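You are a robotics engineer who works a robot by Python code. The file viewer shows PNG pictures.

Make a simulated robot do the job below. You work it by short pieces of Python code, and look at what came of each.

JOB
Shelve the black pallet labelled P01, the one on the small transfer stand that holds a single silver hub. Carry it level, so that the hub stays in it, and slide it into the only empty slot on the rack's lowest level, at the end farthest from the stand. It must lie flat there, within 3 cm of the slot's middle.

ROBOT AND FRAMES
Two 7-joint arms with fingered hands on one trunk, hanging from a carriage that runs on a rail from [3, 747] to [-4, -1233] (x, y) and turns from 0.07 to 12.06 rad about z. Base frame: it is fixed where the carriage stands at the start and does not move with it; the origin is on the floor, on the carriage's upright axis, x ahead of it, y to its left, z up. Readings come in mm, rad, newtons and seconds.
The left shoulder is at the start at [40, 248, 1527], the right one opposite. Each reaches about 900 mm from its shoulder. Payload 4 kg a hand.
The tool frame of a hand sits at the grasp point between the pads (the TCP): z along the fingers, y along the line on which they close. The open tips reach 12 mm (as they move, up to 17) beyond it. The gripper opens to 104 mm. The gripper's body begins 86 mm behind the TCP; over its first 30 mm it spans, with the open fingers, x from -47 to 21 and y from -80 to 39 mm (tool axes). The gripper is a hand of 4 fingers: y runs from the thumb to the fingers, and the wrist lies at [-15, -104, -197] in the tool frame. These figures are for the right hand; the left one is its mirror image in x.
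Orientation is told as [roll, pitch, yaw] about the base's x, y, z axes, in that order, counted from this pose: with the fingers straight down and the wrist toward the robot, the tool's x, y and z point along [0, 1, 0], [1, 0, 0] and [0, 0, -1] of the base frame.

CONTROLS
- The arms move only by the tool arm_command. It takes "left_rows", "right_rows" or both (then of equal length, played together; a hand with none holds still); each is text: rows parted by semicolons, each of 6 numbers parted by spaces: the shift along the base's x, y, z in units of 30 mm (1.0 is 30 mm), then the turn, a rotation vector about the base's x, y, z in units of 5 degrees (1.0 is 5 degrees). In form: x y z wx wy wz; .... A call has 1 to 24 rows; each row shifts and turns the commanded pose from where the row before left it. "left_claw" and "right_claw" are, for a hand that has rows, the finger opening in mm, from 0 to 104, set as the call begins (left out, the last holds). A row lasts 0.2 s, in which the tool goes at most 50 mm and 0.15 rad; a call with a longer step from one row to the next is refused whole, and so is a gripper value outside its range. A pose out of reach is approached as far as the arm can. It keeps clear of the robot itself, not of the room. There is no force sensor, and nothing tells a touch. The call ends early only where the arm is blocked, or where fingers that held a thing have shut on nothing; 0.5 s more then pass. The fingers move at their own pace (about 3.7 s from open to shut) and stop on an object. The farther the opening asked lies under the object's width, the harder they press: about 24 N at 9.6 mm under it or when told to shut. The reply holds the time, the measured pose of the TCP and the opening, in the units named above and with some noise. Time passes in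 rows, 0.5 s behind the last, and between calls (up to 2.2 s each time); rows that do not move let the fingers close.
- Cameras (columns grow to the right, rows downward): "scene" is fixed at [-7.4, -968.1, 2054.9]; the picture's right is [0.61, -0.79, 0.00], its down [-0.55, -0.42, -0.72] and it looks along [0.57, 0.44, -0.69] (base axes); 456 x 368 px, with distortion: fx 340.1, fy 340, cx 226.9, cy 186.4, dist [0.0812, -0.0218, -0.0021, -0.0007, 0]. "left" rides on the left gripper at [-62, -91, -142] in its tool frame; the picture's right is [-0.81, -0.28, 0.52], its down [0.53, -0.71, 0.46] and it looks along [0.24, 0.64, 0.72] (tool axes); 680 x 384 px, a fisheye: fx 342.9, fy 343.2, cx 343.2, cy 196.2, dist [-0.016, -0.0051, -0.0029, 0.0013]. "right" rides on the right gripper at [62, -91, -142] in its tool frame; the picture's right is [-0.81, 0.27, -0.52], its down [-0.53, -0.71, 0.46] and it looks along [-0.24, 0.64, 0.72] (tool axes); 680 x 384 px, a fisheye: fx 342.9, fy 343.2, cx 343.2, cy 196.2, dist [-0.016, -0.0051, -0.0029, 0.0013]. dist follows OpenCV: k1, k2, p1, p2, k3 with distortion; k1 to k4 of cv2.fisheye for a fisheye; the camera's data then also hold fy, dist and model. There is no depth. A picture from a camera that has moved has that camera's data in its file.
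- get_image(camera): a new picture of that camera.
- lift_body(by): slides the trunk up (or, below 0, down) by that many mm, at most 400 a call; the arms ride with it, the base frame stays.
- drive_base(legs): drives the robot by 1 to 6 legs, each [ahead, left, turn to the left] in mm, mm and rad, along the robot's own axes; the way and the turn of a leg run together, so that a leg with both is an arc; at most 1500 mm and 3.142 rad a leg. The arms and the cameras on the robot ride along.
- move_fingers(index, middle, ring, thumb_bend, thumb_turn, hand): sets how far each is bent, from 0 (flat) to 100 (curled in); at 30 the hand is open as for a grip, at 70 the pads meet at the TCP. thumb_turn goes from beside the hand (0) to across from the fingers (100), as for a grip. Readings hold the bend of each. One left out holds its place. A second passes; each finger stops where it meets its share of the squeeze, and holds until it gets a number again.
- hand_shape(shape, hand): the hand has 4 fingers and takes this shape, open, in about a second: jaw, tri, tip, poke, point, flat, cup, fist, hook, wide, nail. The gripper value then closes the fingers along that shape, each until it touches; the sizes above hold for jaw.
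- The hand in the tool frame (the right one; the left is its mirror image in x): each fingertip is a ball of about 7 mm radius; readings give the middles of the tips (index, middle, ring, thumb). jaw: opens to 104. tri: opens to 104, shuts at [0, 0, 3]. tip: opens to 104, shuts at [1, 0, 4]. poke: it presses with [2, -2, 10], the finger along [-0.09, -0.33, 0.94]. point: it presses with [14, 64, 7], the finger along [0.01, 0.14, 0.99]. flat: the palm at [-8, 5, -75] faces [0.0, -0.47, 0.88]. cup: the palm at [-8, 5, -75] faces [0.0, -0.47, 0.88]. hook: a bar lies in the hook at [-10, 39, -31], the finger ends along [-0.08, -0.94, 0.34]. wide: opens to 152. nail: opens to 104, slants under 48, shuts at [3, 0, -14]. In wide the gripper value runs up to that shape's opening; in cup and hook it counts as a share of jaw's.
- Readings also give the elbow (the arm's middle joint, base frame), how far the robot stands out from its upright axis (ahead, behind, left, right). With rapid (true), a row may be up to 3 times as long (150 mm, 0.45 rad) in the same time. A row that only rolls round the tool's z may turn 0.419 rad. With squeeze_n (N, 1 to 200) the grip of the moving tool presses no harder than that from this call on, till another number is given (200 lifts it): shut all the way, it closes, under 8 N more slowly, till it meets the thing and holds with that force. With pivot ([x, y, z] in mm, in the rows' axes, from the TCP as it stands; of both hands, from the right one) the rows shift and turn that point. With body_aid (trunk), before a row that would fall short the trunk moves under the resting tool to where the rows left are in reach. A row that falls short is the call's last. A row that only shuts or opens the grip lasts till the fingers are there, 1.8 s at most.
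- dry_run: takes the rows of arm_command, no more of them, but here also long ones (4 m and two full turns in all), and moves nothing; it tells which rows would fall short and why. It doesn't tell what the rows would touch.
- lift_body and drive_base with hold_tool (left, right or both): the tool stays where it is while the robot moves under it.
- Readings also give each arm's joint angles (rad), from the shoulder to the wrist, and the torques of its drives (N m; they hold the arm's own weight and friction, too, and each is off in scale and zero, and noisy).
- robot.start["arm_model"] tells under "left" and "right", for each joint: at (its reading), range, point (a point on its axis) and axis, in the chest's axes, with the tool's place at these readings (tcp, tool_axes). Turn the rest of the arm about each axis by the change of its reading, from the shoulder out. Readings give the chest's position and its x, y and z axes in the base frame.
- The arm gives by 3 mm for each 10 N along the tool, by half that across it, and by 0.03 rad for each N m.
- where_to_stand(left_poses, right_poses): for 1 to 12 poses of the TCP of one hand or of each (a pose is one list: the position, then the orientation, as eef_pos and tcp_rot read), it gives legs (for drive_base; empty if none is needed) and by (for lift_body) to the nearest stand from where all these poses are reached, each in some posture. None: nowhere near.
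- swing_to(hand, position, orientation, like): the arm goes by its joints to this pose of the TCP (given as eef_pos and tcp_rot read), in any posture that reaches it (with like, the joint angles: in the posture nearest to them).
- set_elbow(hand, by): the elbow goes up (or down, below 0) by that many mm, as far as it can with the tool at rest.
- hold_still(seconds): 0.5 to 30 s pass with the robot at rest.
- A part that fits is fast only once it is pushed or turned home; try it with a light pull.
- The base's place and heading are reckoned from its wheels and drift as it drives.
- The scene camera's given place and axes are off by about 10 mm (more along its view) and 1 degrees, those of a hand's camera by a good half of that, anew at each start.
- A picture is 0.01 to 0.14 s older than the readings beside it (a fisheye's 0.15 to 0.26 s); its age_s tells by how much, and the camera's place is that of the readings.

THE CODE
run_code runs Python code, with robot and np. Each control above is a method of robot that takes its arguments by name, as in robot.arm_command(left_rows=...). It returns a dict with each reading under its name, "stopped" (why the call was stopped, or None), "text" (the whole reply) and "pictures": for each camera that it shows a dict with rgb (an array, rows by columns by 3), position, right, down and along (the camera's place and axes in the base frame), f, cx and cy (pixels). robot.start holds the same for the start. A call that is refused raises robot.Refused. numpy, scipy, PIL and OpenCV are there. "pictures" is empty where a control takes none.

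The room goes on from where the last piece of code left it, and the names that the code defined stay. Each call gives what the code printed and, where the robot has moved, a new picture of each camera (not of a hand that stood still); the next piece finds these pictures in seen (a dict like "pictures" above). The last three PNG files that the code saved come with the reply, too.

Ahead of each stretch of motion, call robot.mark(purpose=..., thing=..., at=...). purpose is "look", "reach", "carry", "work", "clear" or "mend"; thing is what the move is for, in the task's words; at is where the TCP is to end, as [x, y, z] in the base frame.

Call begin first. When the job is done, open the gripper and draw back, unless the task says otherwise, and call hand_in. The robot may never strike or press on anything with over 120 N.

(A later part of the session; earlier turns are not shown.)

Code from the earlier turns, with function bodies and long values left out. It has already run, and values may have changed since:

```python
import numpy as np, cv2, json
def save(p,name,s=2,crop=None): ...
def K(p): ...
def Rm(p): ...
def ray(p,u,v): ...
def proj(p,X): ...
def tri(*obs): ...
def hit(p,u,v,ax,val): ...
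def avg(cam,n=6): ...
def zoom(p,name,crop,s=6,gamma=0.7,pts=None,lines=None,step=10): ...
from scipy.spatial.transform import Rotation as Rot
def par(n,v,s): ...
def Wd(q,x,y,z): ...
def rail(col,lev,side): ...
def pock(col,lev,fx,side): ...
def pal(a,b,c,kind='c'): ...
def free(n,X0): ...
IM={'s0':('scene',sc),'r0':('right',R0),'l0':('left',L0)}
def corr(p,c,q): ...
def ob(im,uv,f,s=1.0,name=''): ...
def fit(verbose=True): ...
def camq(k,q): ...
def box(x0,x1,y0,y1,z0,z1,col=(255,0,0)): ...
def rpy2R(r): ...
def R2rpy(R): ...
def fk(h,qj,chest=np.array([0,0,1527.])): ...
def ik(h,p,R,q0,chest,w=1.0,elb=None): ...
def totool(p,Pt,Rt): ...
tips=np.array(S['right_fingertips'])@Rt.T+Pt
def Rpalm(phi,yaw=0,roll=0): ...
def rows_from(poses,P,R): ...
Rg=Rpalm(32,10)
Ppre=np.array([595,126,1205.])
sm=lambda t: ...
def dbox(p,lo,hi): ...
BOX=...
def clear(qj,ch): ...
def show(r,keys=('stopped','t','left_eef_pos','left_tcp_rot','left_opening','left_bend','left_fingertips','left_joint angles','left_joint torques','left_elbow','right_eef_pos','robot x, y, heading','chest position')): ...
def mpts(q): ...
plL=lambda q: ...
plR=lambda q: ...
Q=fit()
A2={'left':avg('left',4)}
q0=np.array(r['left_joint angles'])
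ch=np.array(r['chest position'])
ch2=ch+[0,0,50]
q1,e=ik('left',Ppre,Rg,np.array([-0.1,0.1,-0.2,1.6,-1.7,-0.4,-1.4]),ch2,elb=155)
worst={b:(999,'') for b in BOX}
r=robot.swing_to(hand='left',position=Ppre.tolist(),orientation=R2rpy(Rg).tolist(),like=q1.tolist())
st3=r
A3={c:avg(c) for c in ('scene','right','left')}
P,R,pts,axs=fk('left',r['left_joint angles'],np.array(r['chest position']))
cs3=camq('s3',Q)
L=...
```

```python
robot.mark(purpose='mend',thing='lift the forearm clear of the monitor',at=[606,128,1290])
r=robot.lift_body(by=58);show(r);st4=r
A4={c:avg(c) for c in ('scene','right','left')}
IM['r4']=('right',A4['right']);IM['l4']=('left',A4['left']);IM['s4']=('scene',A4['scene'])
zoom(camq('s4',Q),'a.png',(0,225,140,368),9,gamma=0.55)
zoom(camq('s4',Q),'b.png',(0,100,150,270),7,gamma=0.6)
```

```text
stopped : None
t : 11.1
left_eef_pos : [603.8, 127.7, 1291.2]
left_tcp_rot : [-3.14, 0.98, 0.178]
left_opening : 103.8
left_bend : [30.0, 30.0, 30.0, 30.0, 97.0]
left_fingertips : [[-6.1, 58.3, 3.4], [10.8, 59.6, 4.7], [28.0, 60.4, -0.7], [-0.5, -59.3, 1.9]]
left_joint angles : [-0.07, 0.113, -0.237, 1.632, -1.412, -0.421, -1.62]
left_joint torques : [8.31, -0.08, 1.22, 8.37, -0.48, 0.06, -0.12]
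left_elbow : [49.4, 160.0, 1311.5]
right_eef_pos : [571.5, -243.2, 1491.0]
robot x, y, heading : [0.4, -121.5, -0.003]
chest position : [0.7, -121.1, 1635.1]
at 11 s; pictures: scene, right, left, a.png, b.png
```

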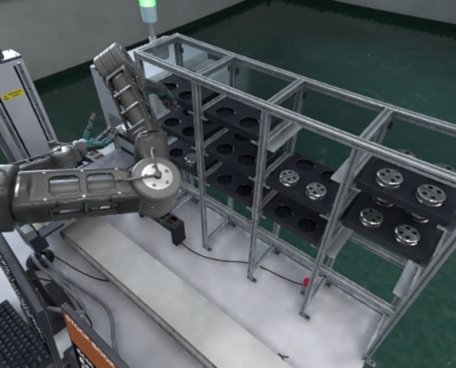

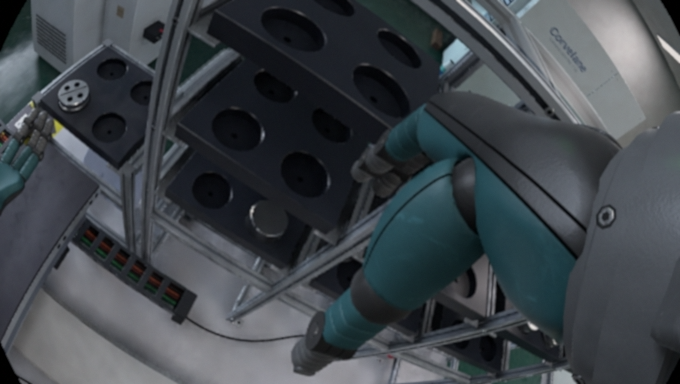

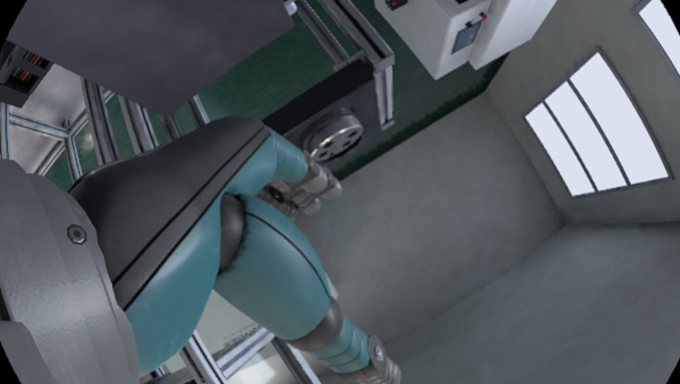

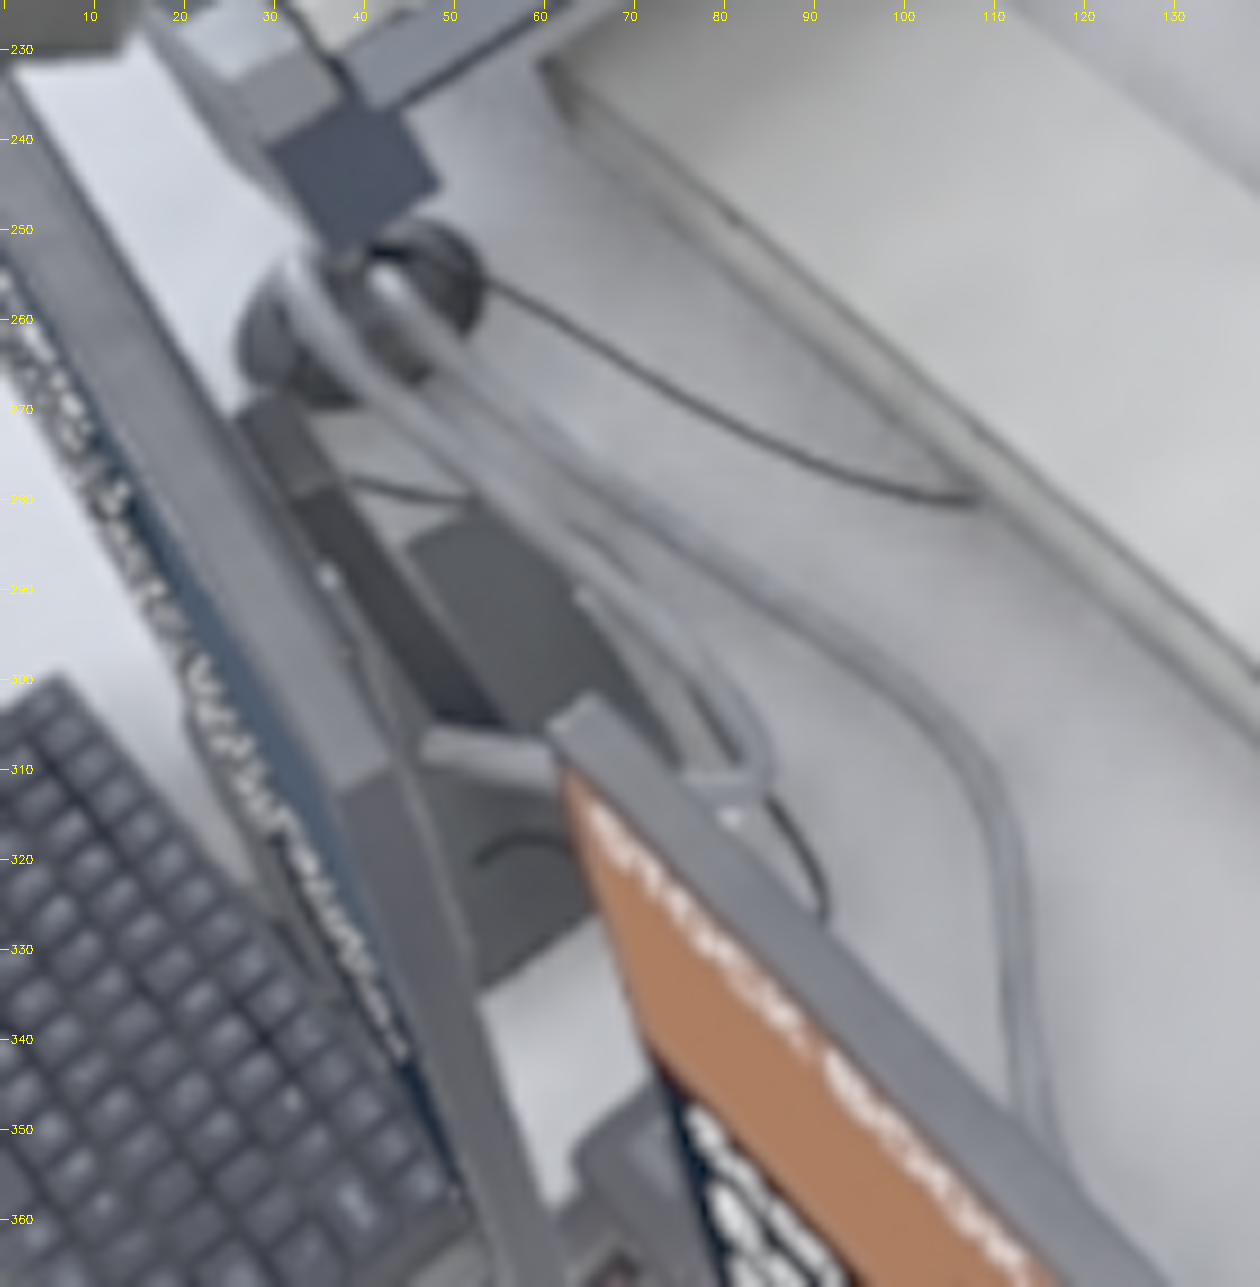

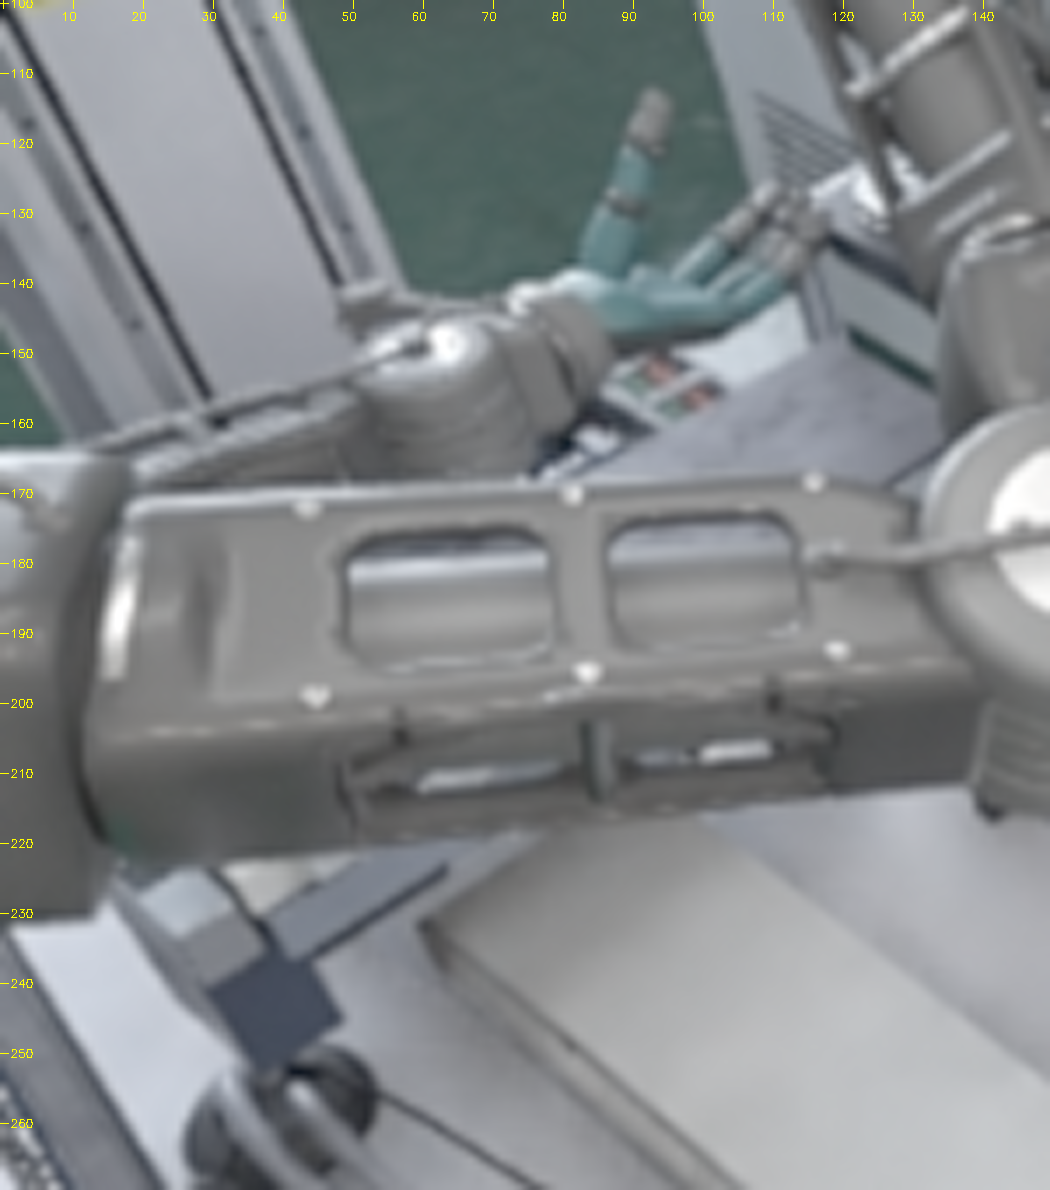

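```python
cs=camq('s0',Q)
for z in (1120,1150,1180,1210):
    a0,b0=hit(cs,56.5,303,2,z),hit(cs,0,244,2,z);a1,b1=hit(cs,37.3,312.5,2,z),hit(cs,0,249,2,z)
    t0=np.arctan2(*(b0-a0)[1::-1]);t1=np.arctan2(*(b1-a1)[1::-1]);Rz=Rot.from_euler('z',t1-t0).as_matrix()
    T=lambda p:Rz@(np.array(p)-a0)+a1
    c=np.array([80,-25,760.]);bl=hit(cs,20.5,310,2,755);bl2=hit(cs,45,336.5,2,755)
    print(z,a0,a1,b1,'turn',round(np.degrees(t1-t0),1),'shift',(T(c)-c).round(),'left end',T([85,280,z]).round(),proj(cs,[T(bl),T(bl2),T(hit(cs,58,285,2,760)),T(hit(cs,75,303,2,760))]).round(1).tolist())
zoom(camq('l3',Q),'a.png',(290,50,450,230),7,pts=mpts(Q))
zoom(camq('l4',Q),'b.png',(150,0,420,180),5,pts=mpts(Q))
def tipsW(r): return np.array(r['left_fingertips'])@rpy2R(r['left_tcp_rot']).T+r['left_eef_pos']
zoom(camq('r4',Q),'c.png',(0,30,170,230),7,pts=np.vstack([mpts(Q),tipsW(st4)]))
```

```text
1120 [  78.1 -293.9 1120. ] [  30.7 -277.9 1120. ] [  74.3   15.5 1120. ] turn -7.4 shift [-13.  14.   0.] left end [ 112.  290. 1120.] [[17.0, 307.2], [35.3, 338.0], [56.3, 285.6], [69.3, 306.5]]
1150 [  75.5 -315.7 1150. ] [  29.6 -300.1 1150. ] [  71.8  -16.1 1150. ] turn -7.4 shift [-8. 13.  0.] left end [ 116.  289. 1150.] [[18.2, 306.5], [36.6, 337.2], [57.4, 285.0], [70.5, 305.8]]
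1180 [  72.8 -337.5 1180. ] [  28.4 -322.4 1180. ] [  69.3  -47.7 1180. ] turn -7.4 shift [-4. 12.  0.] left end [ 120.  288. 1180.] [[19.5, 305.8], [37.9, 336.4], [58.5, 284.3], [71.6, 305.1]]
1210 [  70.2 -359.2 1210. ] [  27.3 -344.7 1210. ] [  66.8  -79.4 1210. ] turn -7.4 shift [ 0. 10.  0.] left end [ 125.  287. 1210.] [[20.8, 305.1], [39.2, 335.6], [59.6, 283.8], [72.8, 304.5]]
at 11 s; pictures: a.png, b.png, c.png
```

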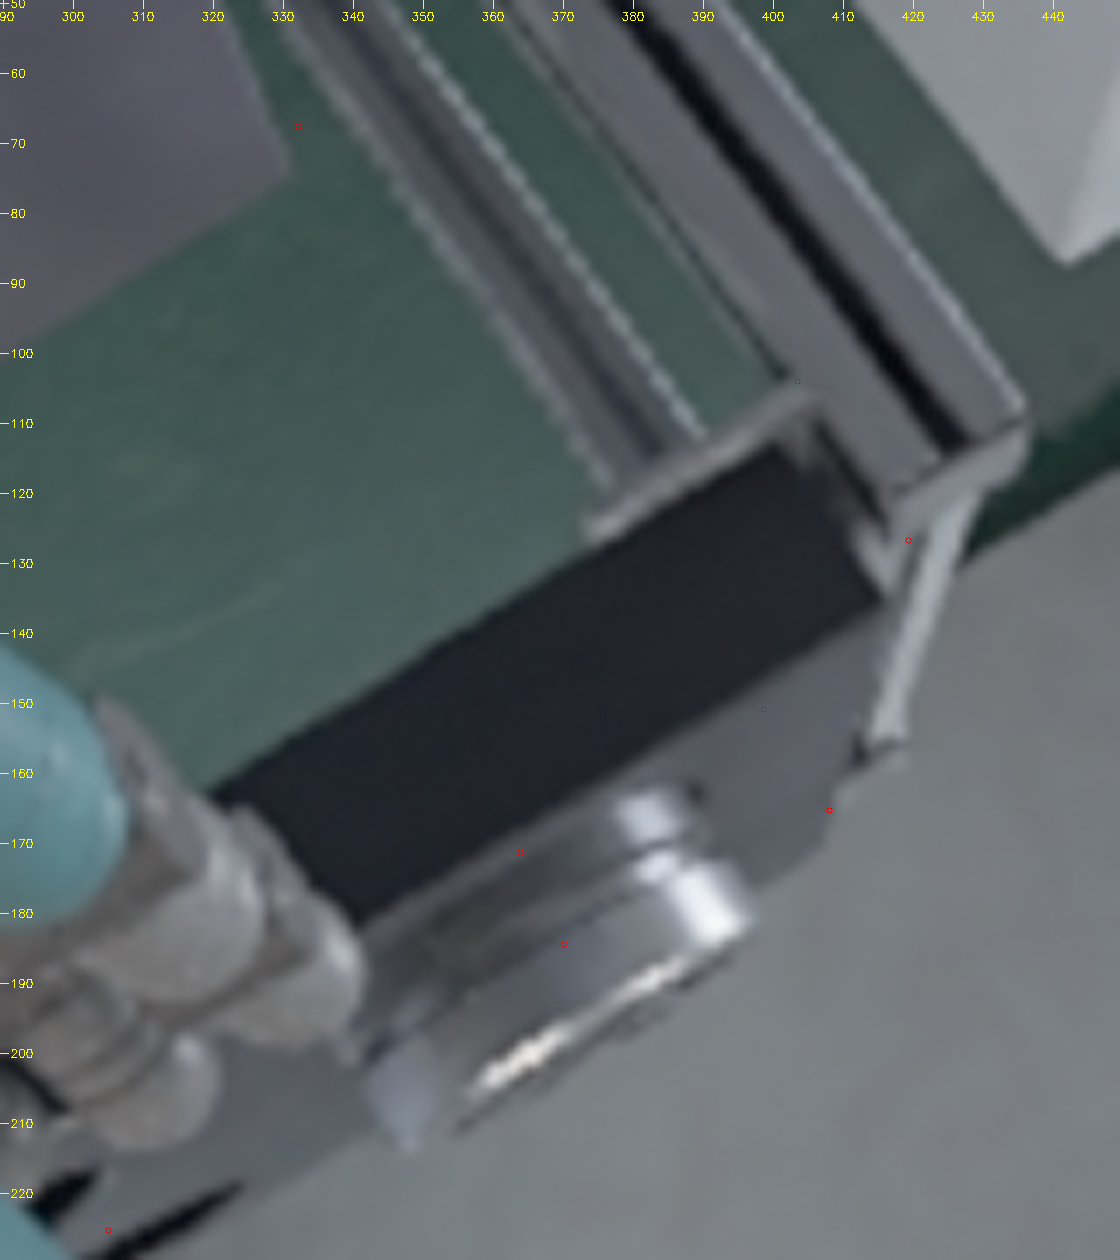

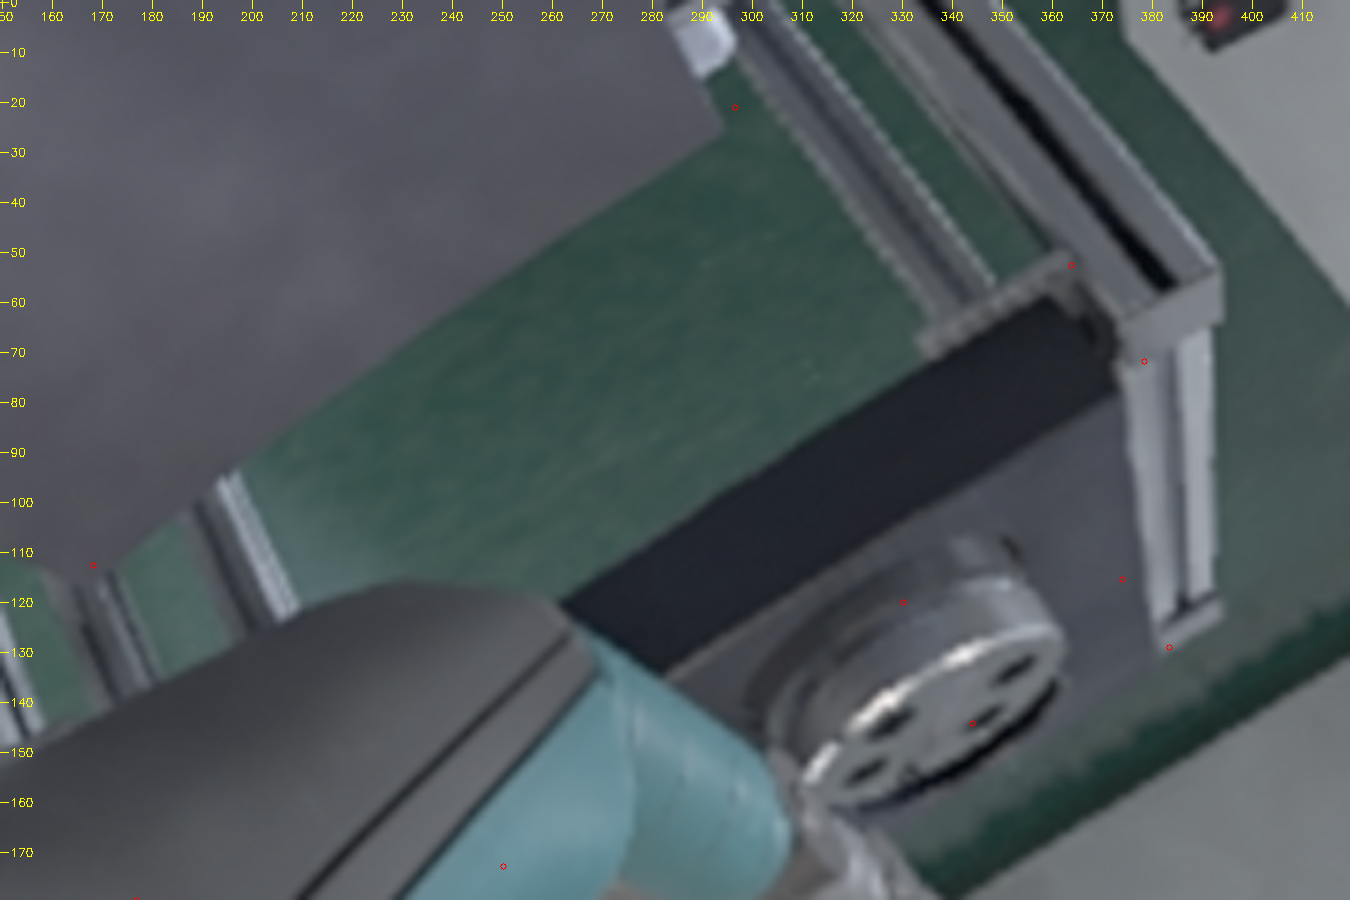

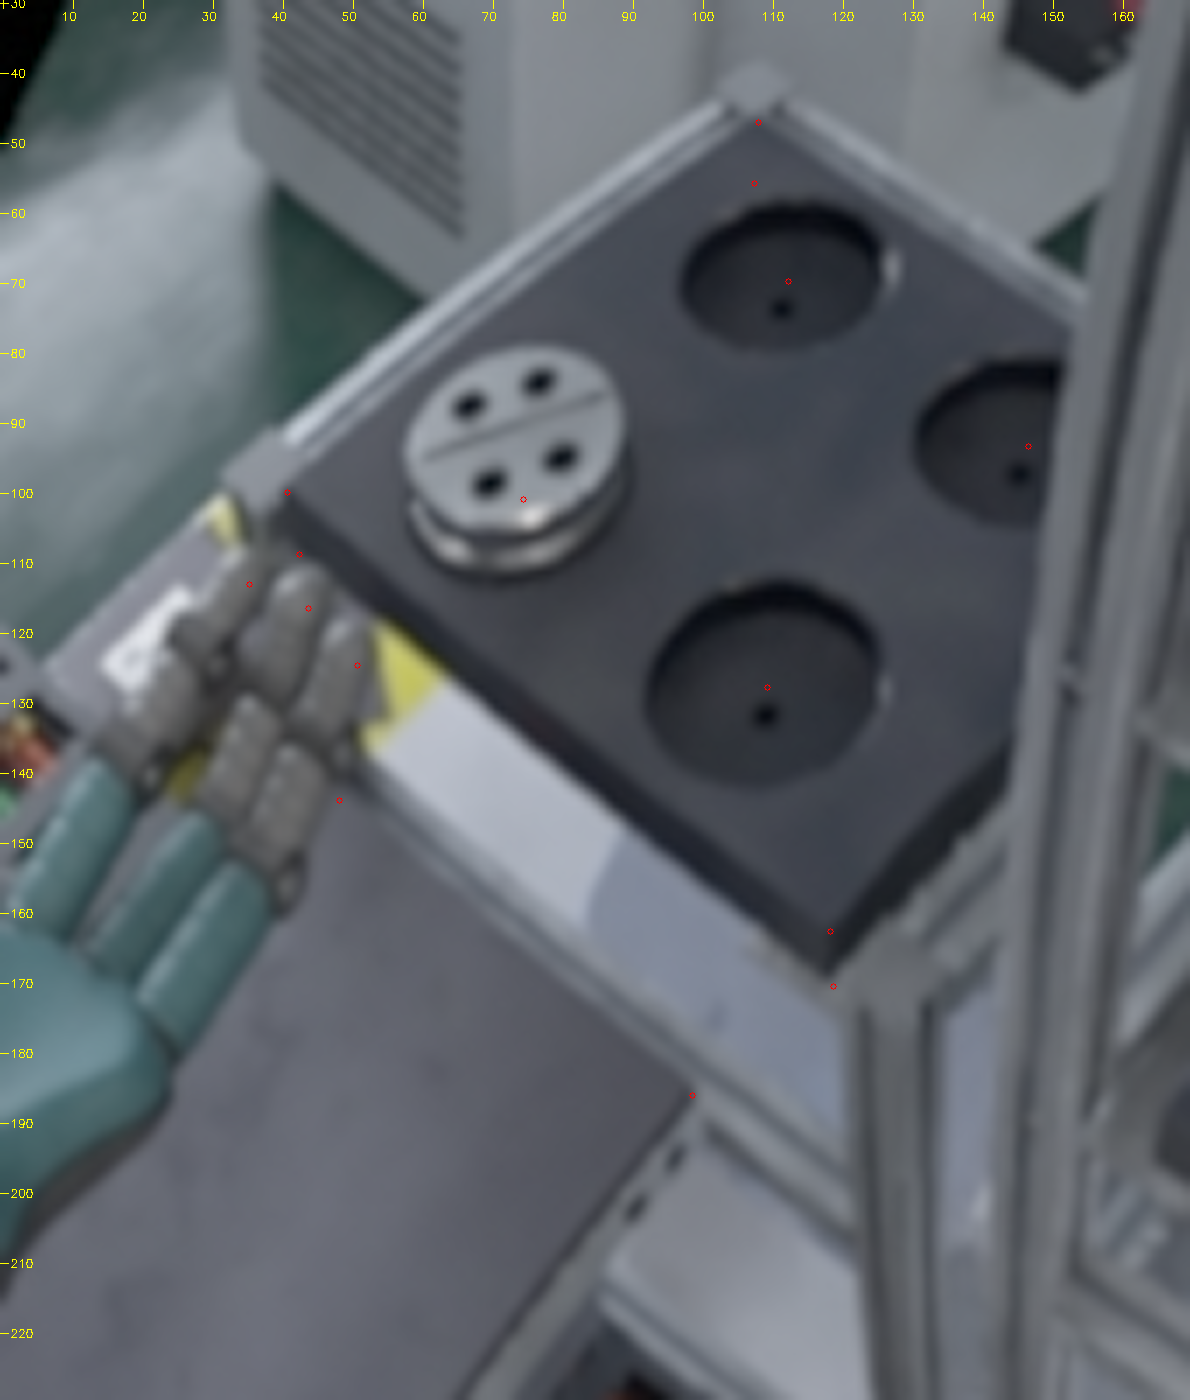

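```python
for im,uv,k in [('l3',(416,135),(-1,1,0)),('l3',(400,112.5),(-1,1,1)),('l4',(374.5,77.5),(-1,1,0)),('l4',(359.5,58),(-1,1,1)),('r4',(118,161.5),(-1,-1,0)),('r4',(118.3,169.5),(-1,-1,1)),('r4',(40.5,100.5),(-1,1,0))]: ob(im,uv,pal(*k),1.2,'c'+str(k))
for im,uv,k in [('r4',(109,127.3),(-1,-1,0)),('r4',(111.8,68.8),(1,1,0))]: ob(im,uv,pal(*k,'p'),0.9,'pp'+str(k))
ob('l3',(331.5,74.5),plL,1.3,'plL');ob('l4',(294.5,26),plL,1.3,'plL');ob('l4',(165.5,117.5),plR,1.5,'plR');ob('r4',(98.5,185.5),plR,1.3,'plR')
hub=free('hub',[735,160,1190])
for im,uv in [('r0',(124.8,77)),('r1',(71.3,40)),('r4',(73.3,91.3)),('l4',(337,143.5))]: ob(im,uv,hub,0.9,'hub')
pst=free('pst',[685,237,1167])
for im,uv in [('r0',(65.5,84)),('l0',(213.5,55)),('l1',(155.5,115.5)),('l3',(436.5,108)),('l4',(393.5,53)),('r4',(31,98.5))]: ob(im,uv,pst,1.2,'pst')
const=lambda X:(lambda q:np.array(X))
t4=tipsW(st4);t3=tipsW(st3)
ob('l4',(330.5,188),const(t4[0]),1.5,'ti');ob('l4',(310,203),const(t4[1]),1.5,'tm')
ob('l3',(330.5,188),const(t3[0]),1.5,'ti');ob('l3',(310,203),const(t3[1]),1.5,'tm')
ob('r0',(361.5,171),const(tips[0]),1.5,'ti');ob('r0',(382,186),const(tips[1]),1.5,'tm')
ob('r4',(34.5,112.5),const(t4[0]),1.5,'ti');ob('r4',(42.5,115),const(t4[1]),1.5,'tm');ob('r4',(49.5,123),const(t4[2]),1.5,'tr')
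ob('s4',(93,114.5),const(t4[3]),1,'tt');ob('s3',(97,128),const(t3[3]),1,'tt')
Q=fit()
print('front',pal(-1,1,0)(Q),pal(-1,-1,1)(Q))
zoom(camq('l3',Q),'a.png',(290,50,450,230),6,pts=np.vstack([mpts(Q),t3]))
```

```text
scener0=-0.002417±0.0041; scenet0=9.2±5.8; scener1=-0.005123±0.004; scenet1=-3.2±5.3; scener2=-0.0147±0.0033; scenet2=-3.0±7.6; rightr0=-0.001798±0.0033; rightt0=1.2±1.1; rightr1=-0.007799±0.0036; rightt1=5.5±1.1; rightr2=-0.005232±0.0022; rightt2=-0.476±1.8; leftr0=0.01339±0.0042; leftt0=-0.1999±1; leftr1=-0.0143±0.0034; leftt1=-2.0±1.1; leftr2=-0.005724±0.0031; leftt2=2.5±1.8; psi=-0.007575±0.0034; xr=692.2±2.1; yc=-182.2±0.9; pitch=255.3±1.8; g=87.0±0.6; z1=1171.7±2.6; dz=144.9±1.1; W=202.8±0.9; D=176.3±1.7; T=22.7±0.7; px=98.2±1.3; py=91.7±1.0; X=780.1±1.5; Y=112.2±0.7; Z=1173.0±0.8; yaw=-0.001167±0.0053; xp=784.4±2.8; ztab=750.0±200.0; ztop=1560.0±200.0; plx=668.4±1.6; plz=1100.7±1.1; ply0=40.9±0.8; ply1=181.1±0.8; plx0=229.2±1.6; ch0=667.3±3.1; ch1=-202.3±2.2; ch2=875.9±4.4; ci0=608.4±2.7; ci1=-202.7±2.2; ci2=873.8±4.3; cj0=609.0±3.1; cj1=-203.2±2.5; cj2=754.5±5.7; bm0=688.7±3.7; bm1=-332.1±3.3; bm2=760.1±6.0; hub0=730.9±1.8; hub1=157.9±0.9; hub2=1193.7±1.1; pst0=685.3±2.1; pst1=238.4±1.0; pst2=1165.7±1.1
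rms 0.5502602088032895
r0 c(1, -1, 0) [257.  94.] [ 0.8 -3.4]
r1 ra [182.5 163.5] [-1.4 -2.6]
front [ 692.11086026  213.66831272 1173.02309289] [ 691.87410648   10.87767399 1150.31795337]
at 11 s; pictures: a.png
```

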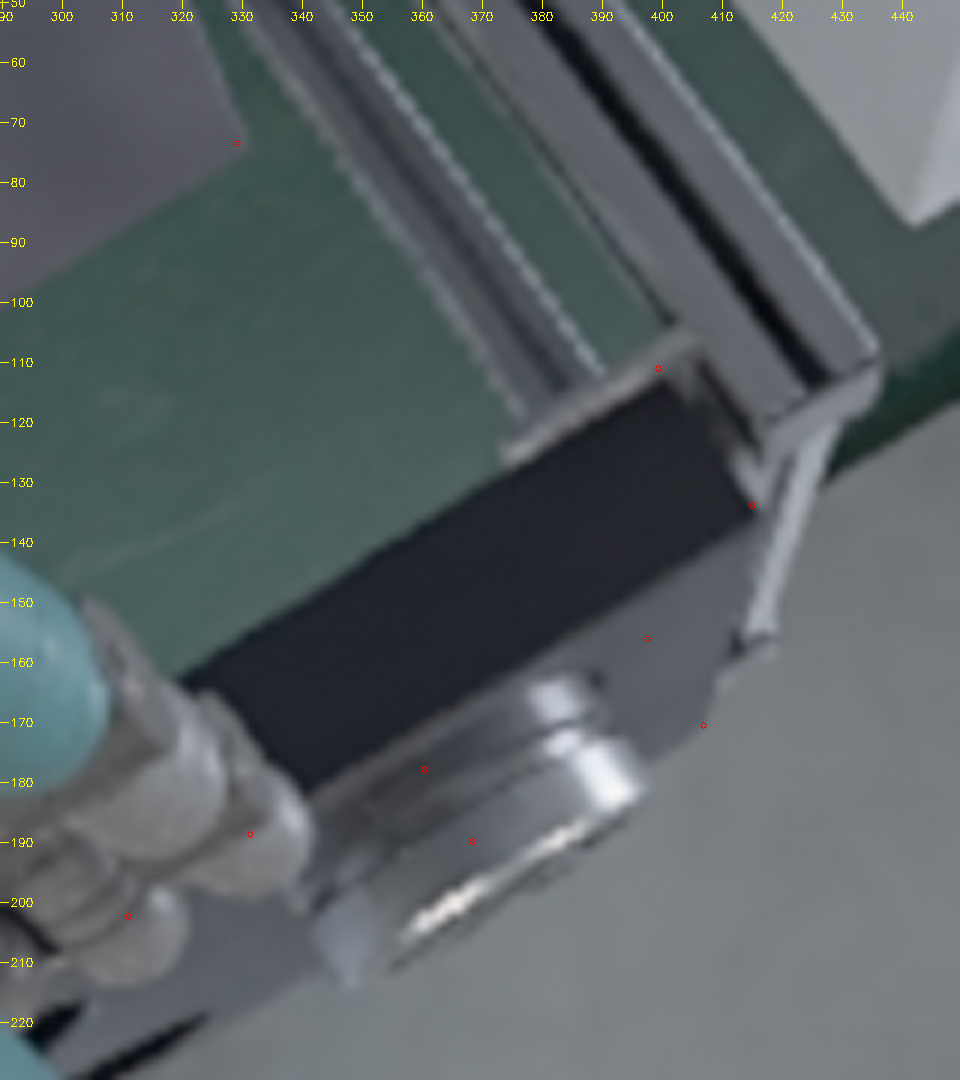

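```python
robot.mark(purpose='reach',thing='black pallet P01, by its front edge',at=[702,120,1198])
r=robot.move_fingers(index=14,middle=14,ring=16,thumb_bend=88,hand='left');show(r);st5=r
A5={c:avg(c,4) for c in ('scene','right','left')}
for k,c in (('r5','right'),('l5','left'),('s5','scene')): IM[k]=(c,A5[c])
print((tipsW(r)-r['left_eef_pos']).round(1))
zoom(camq('s5',Q),'a.png',(50,100,140,175),12,gamma=0.7,pts=tipsW(r))
zoom(camq('l5',Q),'b.png',(160,80,420,330),5,pts=tipsW(r))
zoom(camq('r5',Q),'c.png',(0,60,130,230),7,pts=tipsW(r))
```

```text
stopped : None
t : 12.3
left_eef_pos : [603.7, 127.8, 1291.1]
left_tcp_rot : [-3.14, 0.982, 0.178]
left_opening : 39.9
left_bend : [17.0, 14.0, 16.0, 94.0, 80.0]
left_fingertips : [[-8.5, 73.4, -4.8], [10.9, 86.2, -3.2], [30.2, 78.4, -7.8], [-10.6, 20.6, -13.9]]
left_joint angles : [-0.07, 0.113, -0.237, 1.632, -1.412, -0.421, -1.62]
left_joint torques : [8.77, 0.24, 1.2, 8.08, -0.56, 0.04, -0.08]
left_elbow : [49.4, 160.0, 1311.5]
right_eef_pos : [571.4, -243.1, 1491.0]
robot x, y, heading : [0.4, -121.5, -0.003]
chest position : [0.6, -121.1, 1635.1]
[[ 34.7  14.9 -63.7]
 [ 46.4  -2.7 -73.5]
 [ 41.8 -23.2 -69.6]
 [ -2.   10.4 -24.8]]
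at 12 s; pictures: scene, left, a.png, b.png, c.png
```

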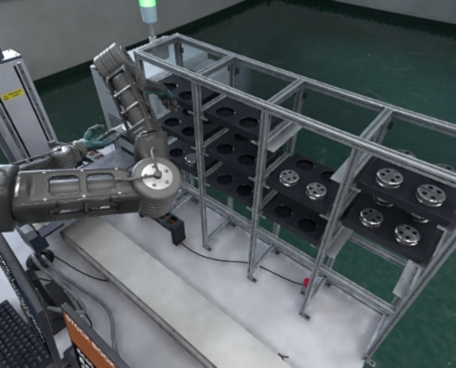

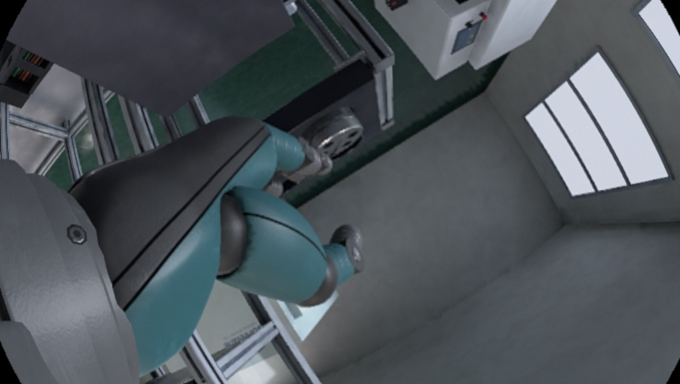

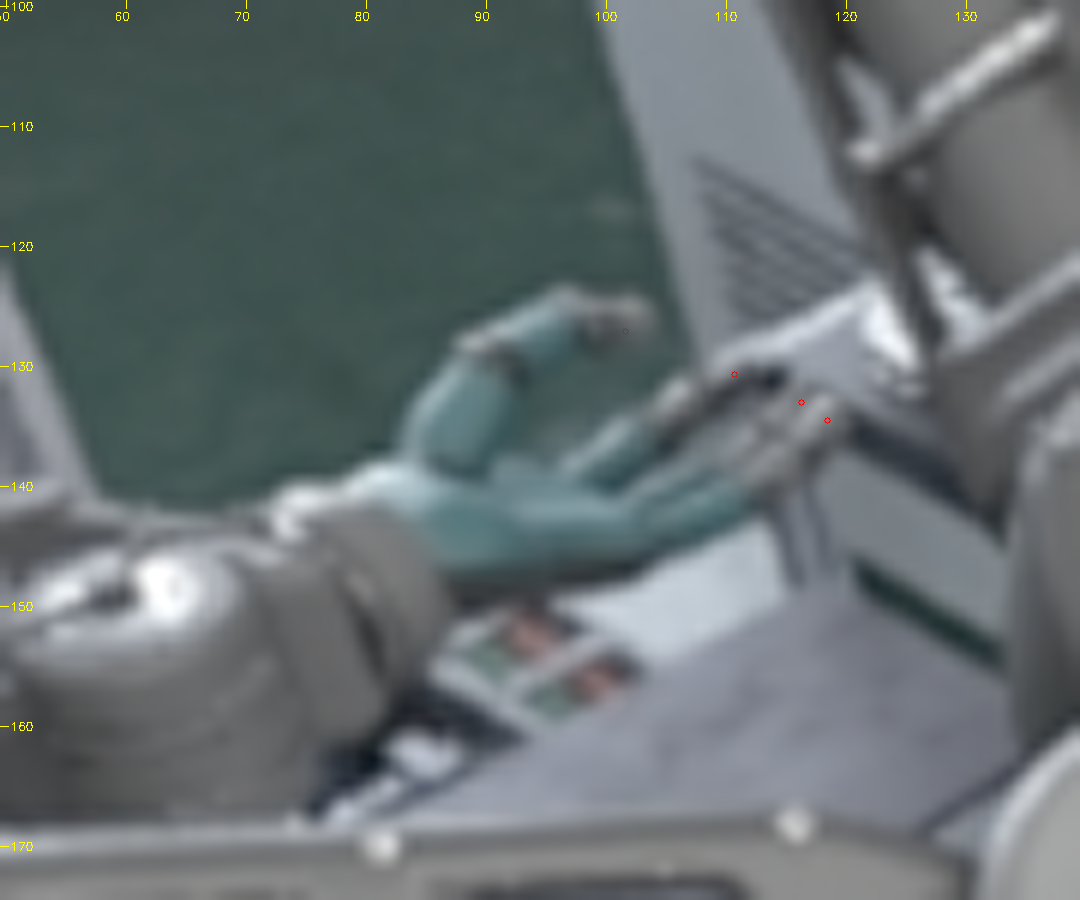

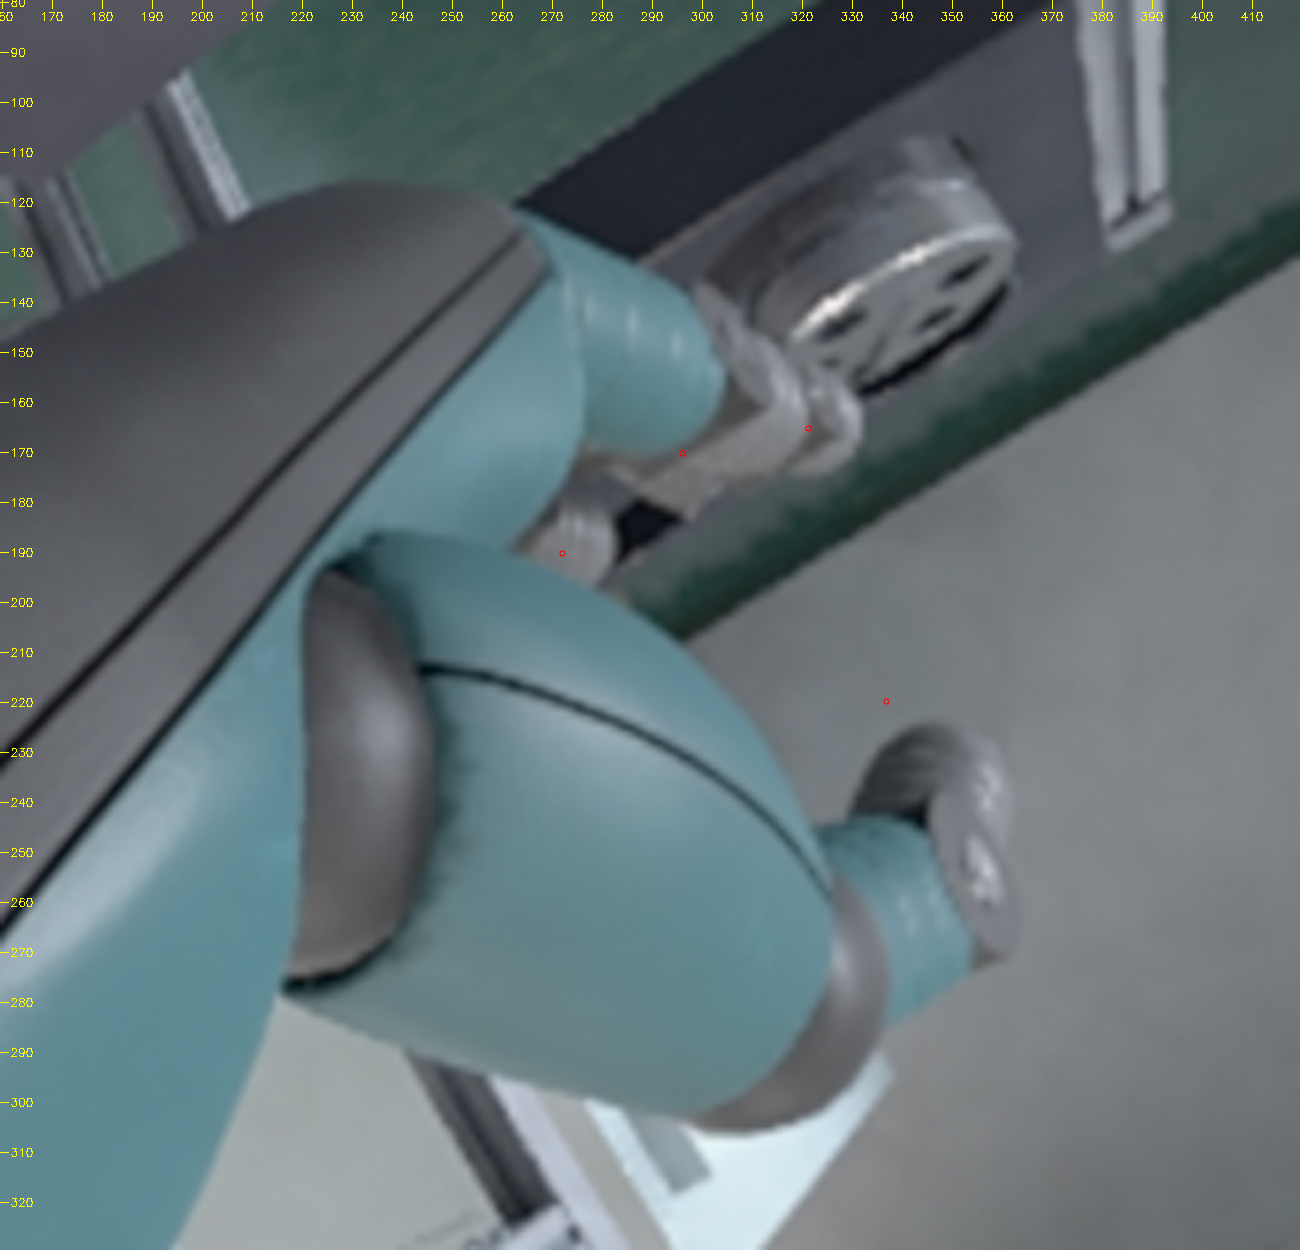

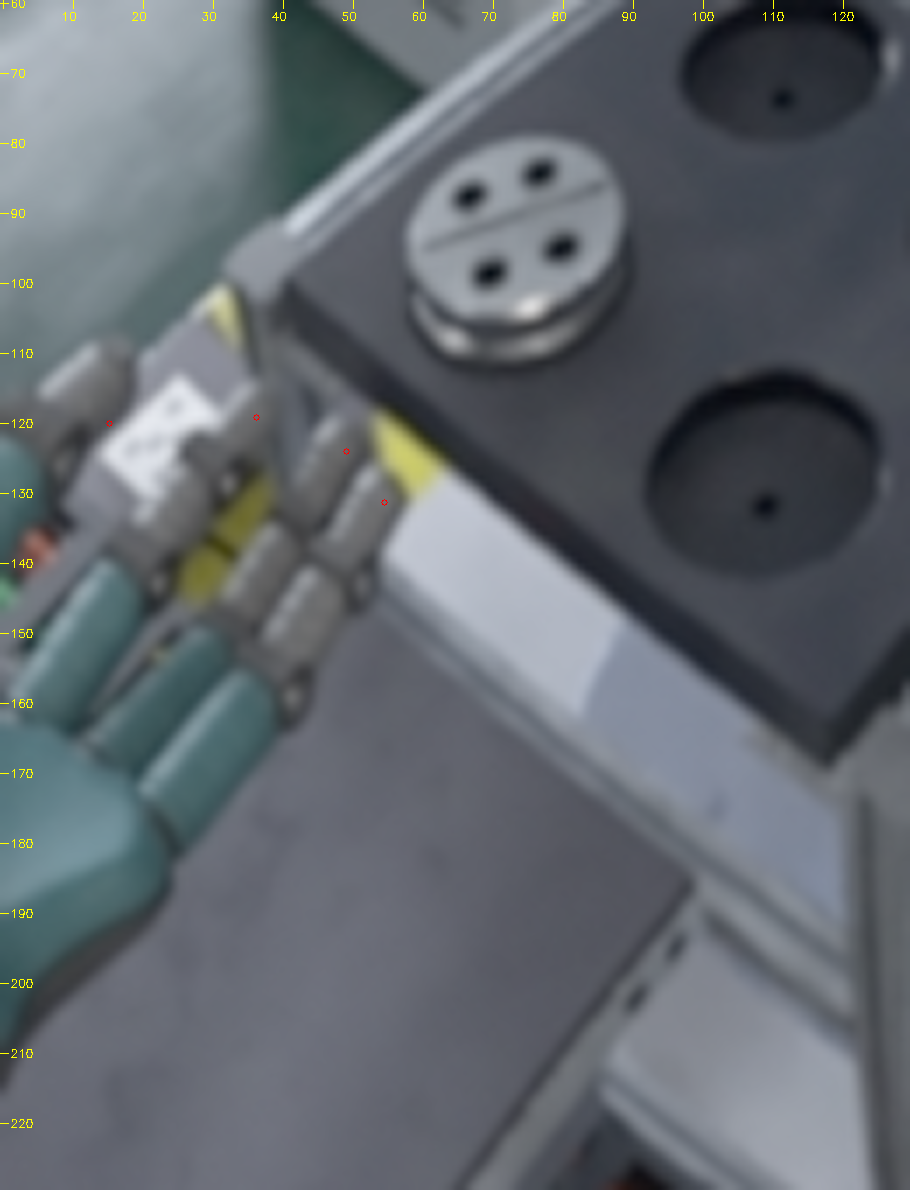

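```python
r=robot.hold_still(seconds=0.5);show(r);st5=r
A5={c:avg(c,4) for c in ('scene','right','left')}
for k,c in (('r5','right'),('l5','left'),('s5','scene')): IM[k]=(c,A5[c])
print((tipsW(r)-r['left_eef_pos']).round(1))
zoom(camq('s5',Q),'a.png',(50,100,140,175),12,gamma=0.7,pts=tipsW(r))
zoom(camq('l5',Q),'b.png',(160,80,420,330),5,pts=tipsW(r))
zoom(camq('r5',Q),'c.png',(0,60,130,230),7,pts=tipsW(r))
```

```text
stopped : None
t : 12.8
left_eef_pos : [603.7, 127.8, 1291.0]
left_tcp_rot : [-3.14, 0.982, 0.178]
left_opening : 40.2
left_bend : [16.0, 14.0, 16.0, 100.0, 83.0]
left_fingertips : [[-9.1, 77.4, -6.6], [10.9, 86.2, -3.2], [30.2, 78.4, -7.8], [-5.0, 23.6, -15.0]]
left_joint angles : [-0.07, 0.113, -0.237, 1.632, -1.412, -0.421, -1.62]
left_joint torques : [8.76, 0.07, 1.13, 8.17, -0.55, 0.01, -0.07]
left_elbow : [49.4, 160.0, 1311.5]
right_eef_pos : [571.4, -243.1, 1490.9]
robot x, y, heading : [0.4, -121.5, -0.003]
chest position : [0.6, -121.1, 1635.1]
[[ 35.3  15.6 -68. ]
 [ 46.4  -2.7 -73.5]
 [ 41.8 -23.2 -69.6]
 [ -0.3   5.1 -28. ]]
at 13 s; pictures: scene, a.png, b.png, c.png
```

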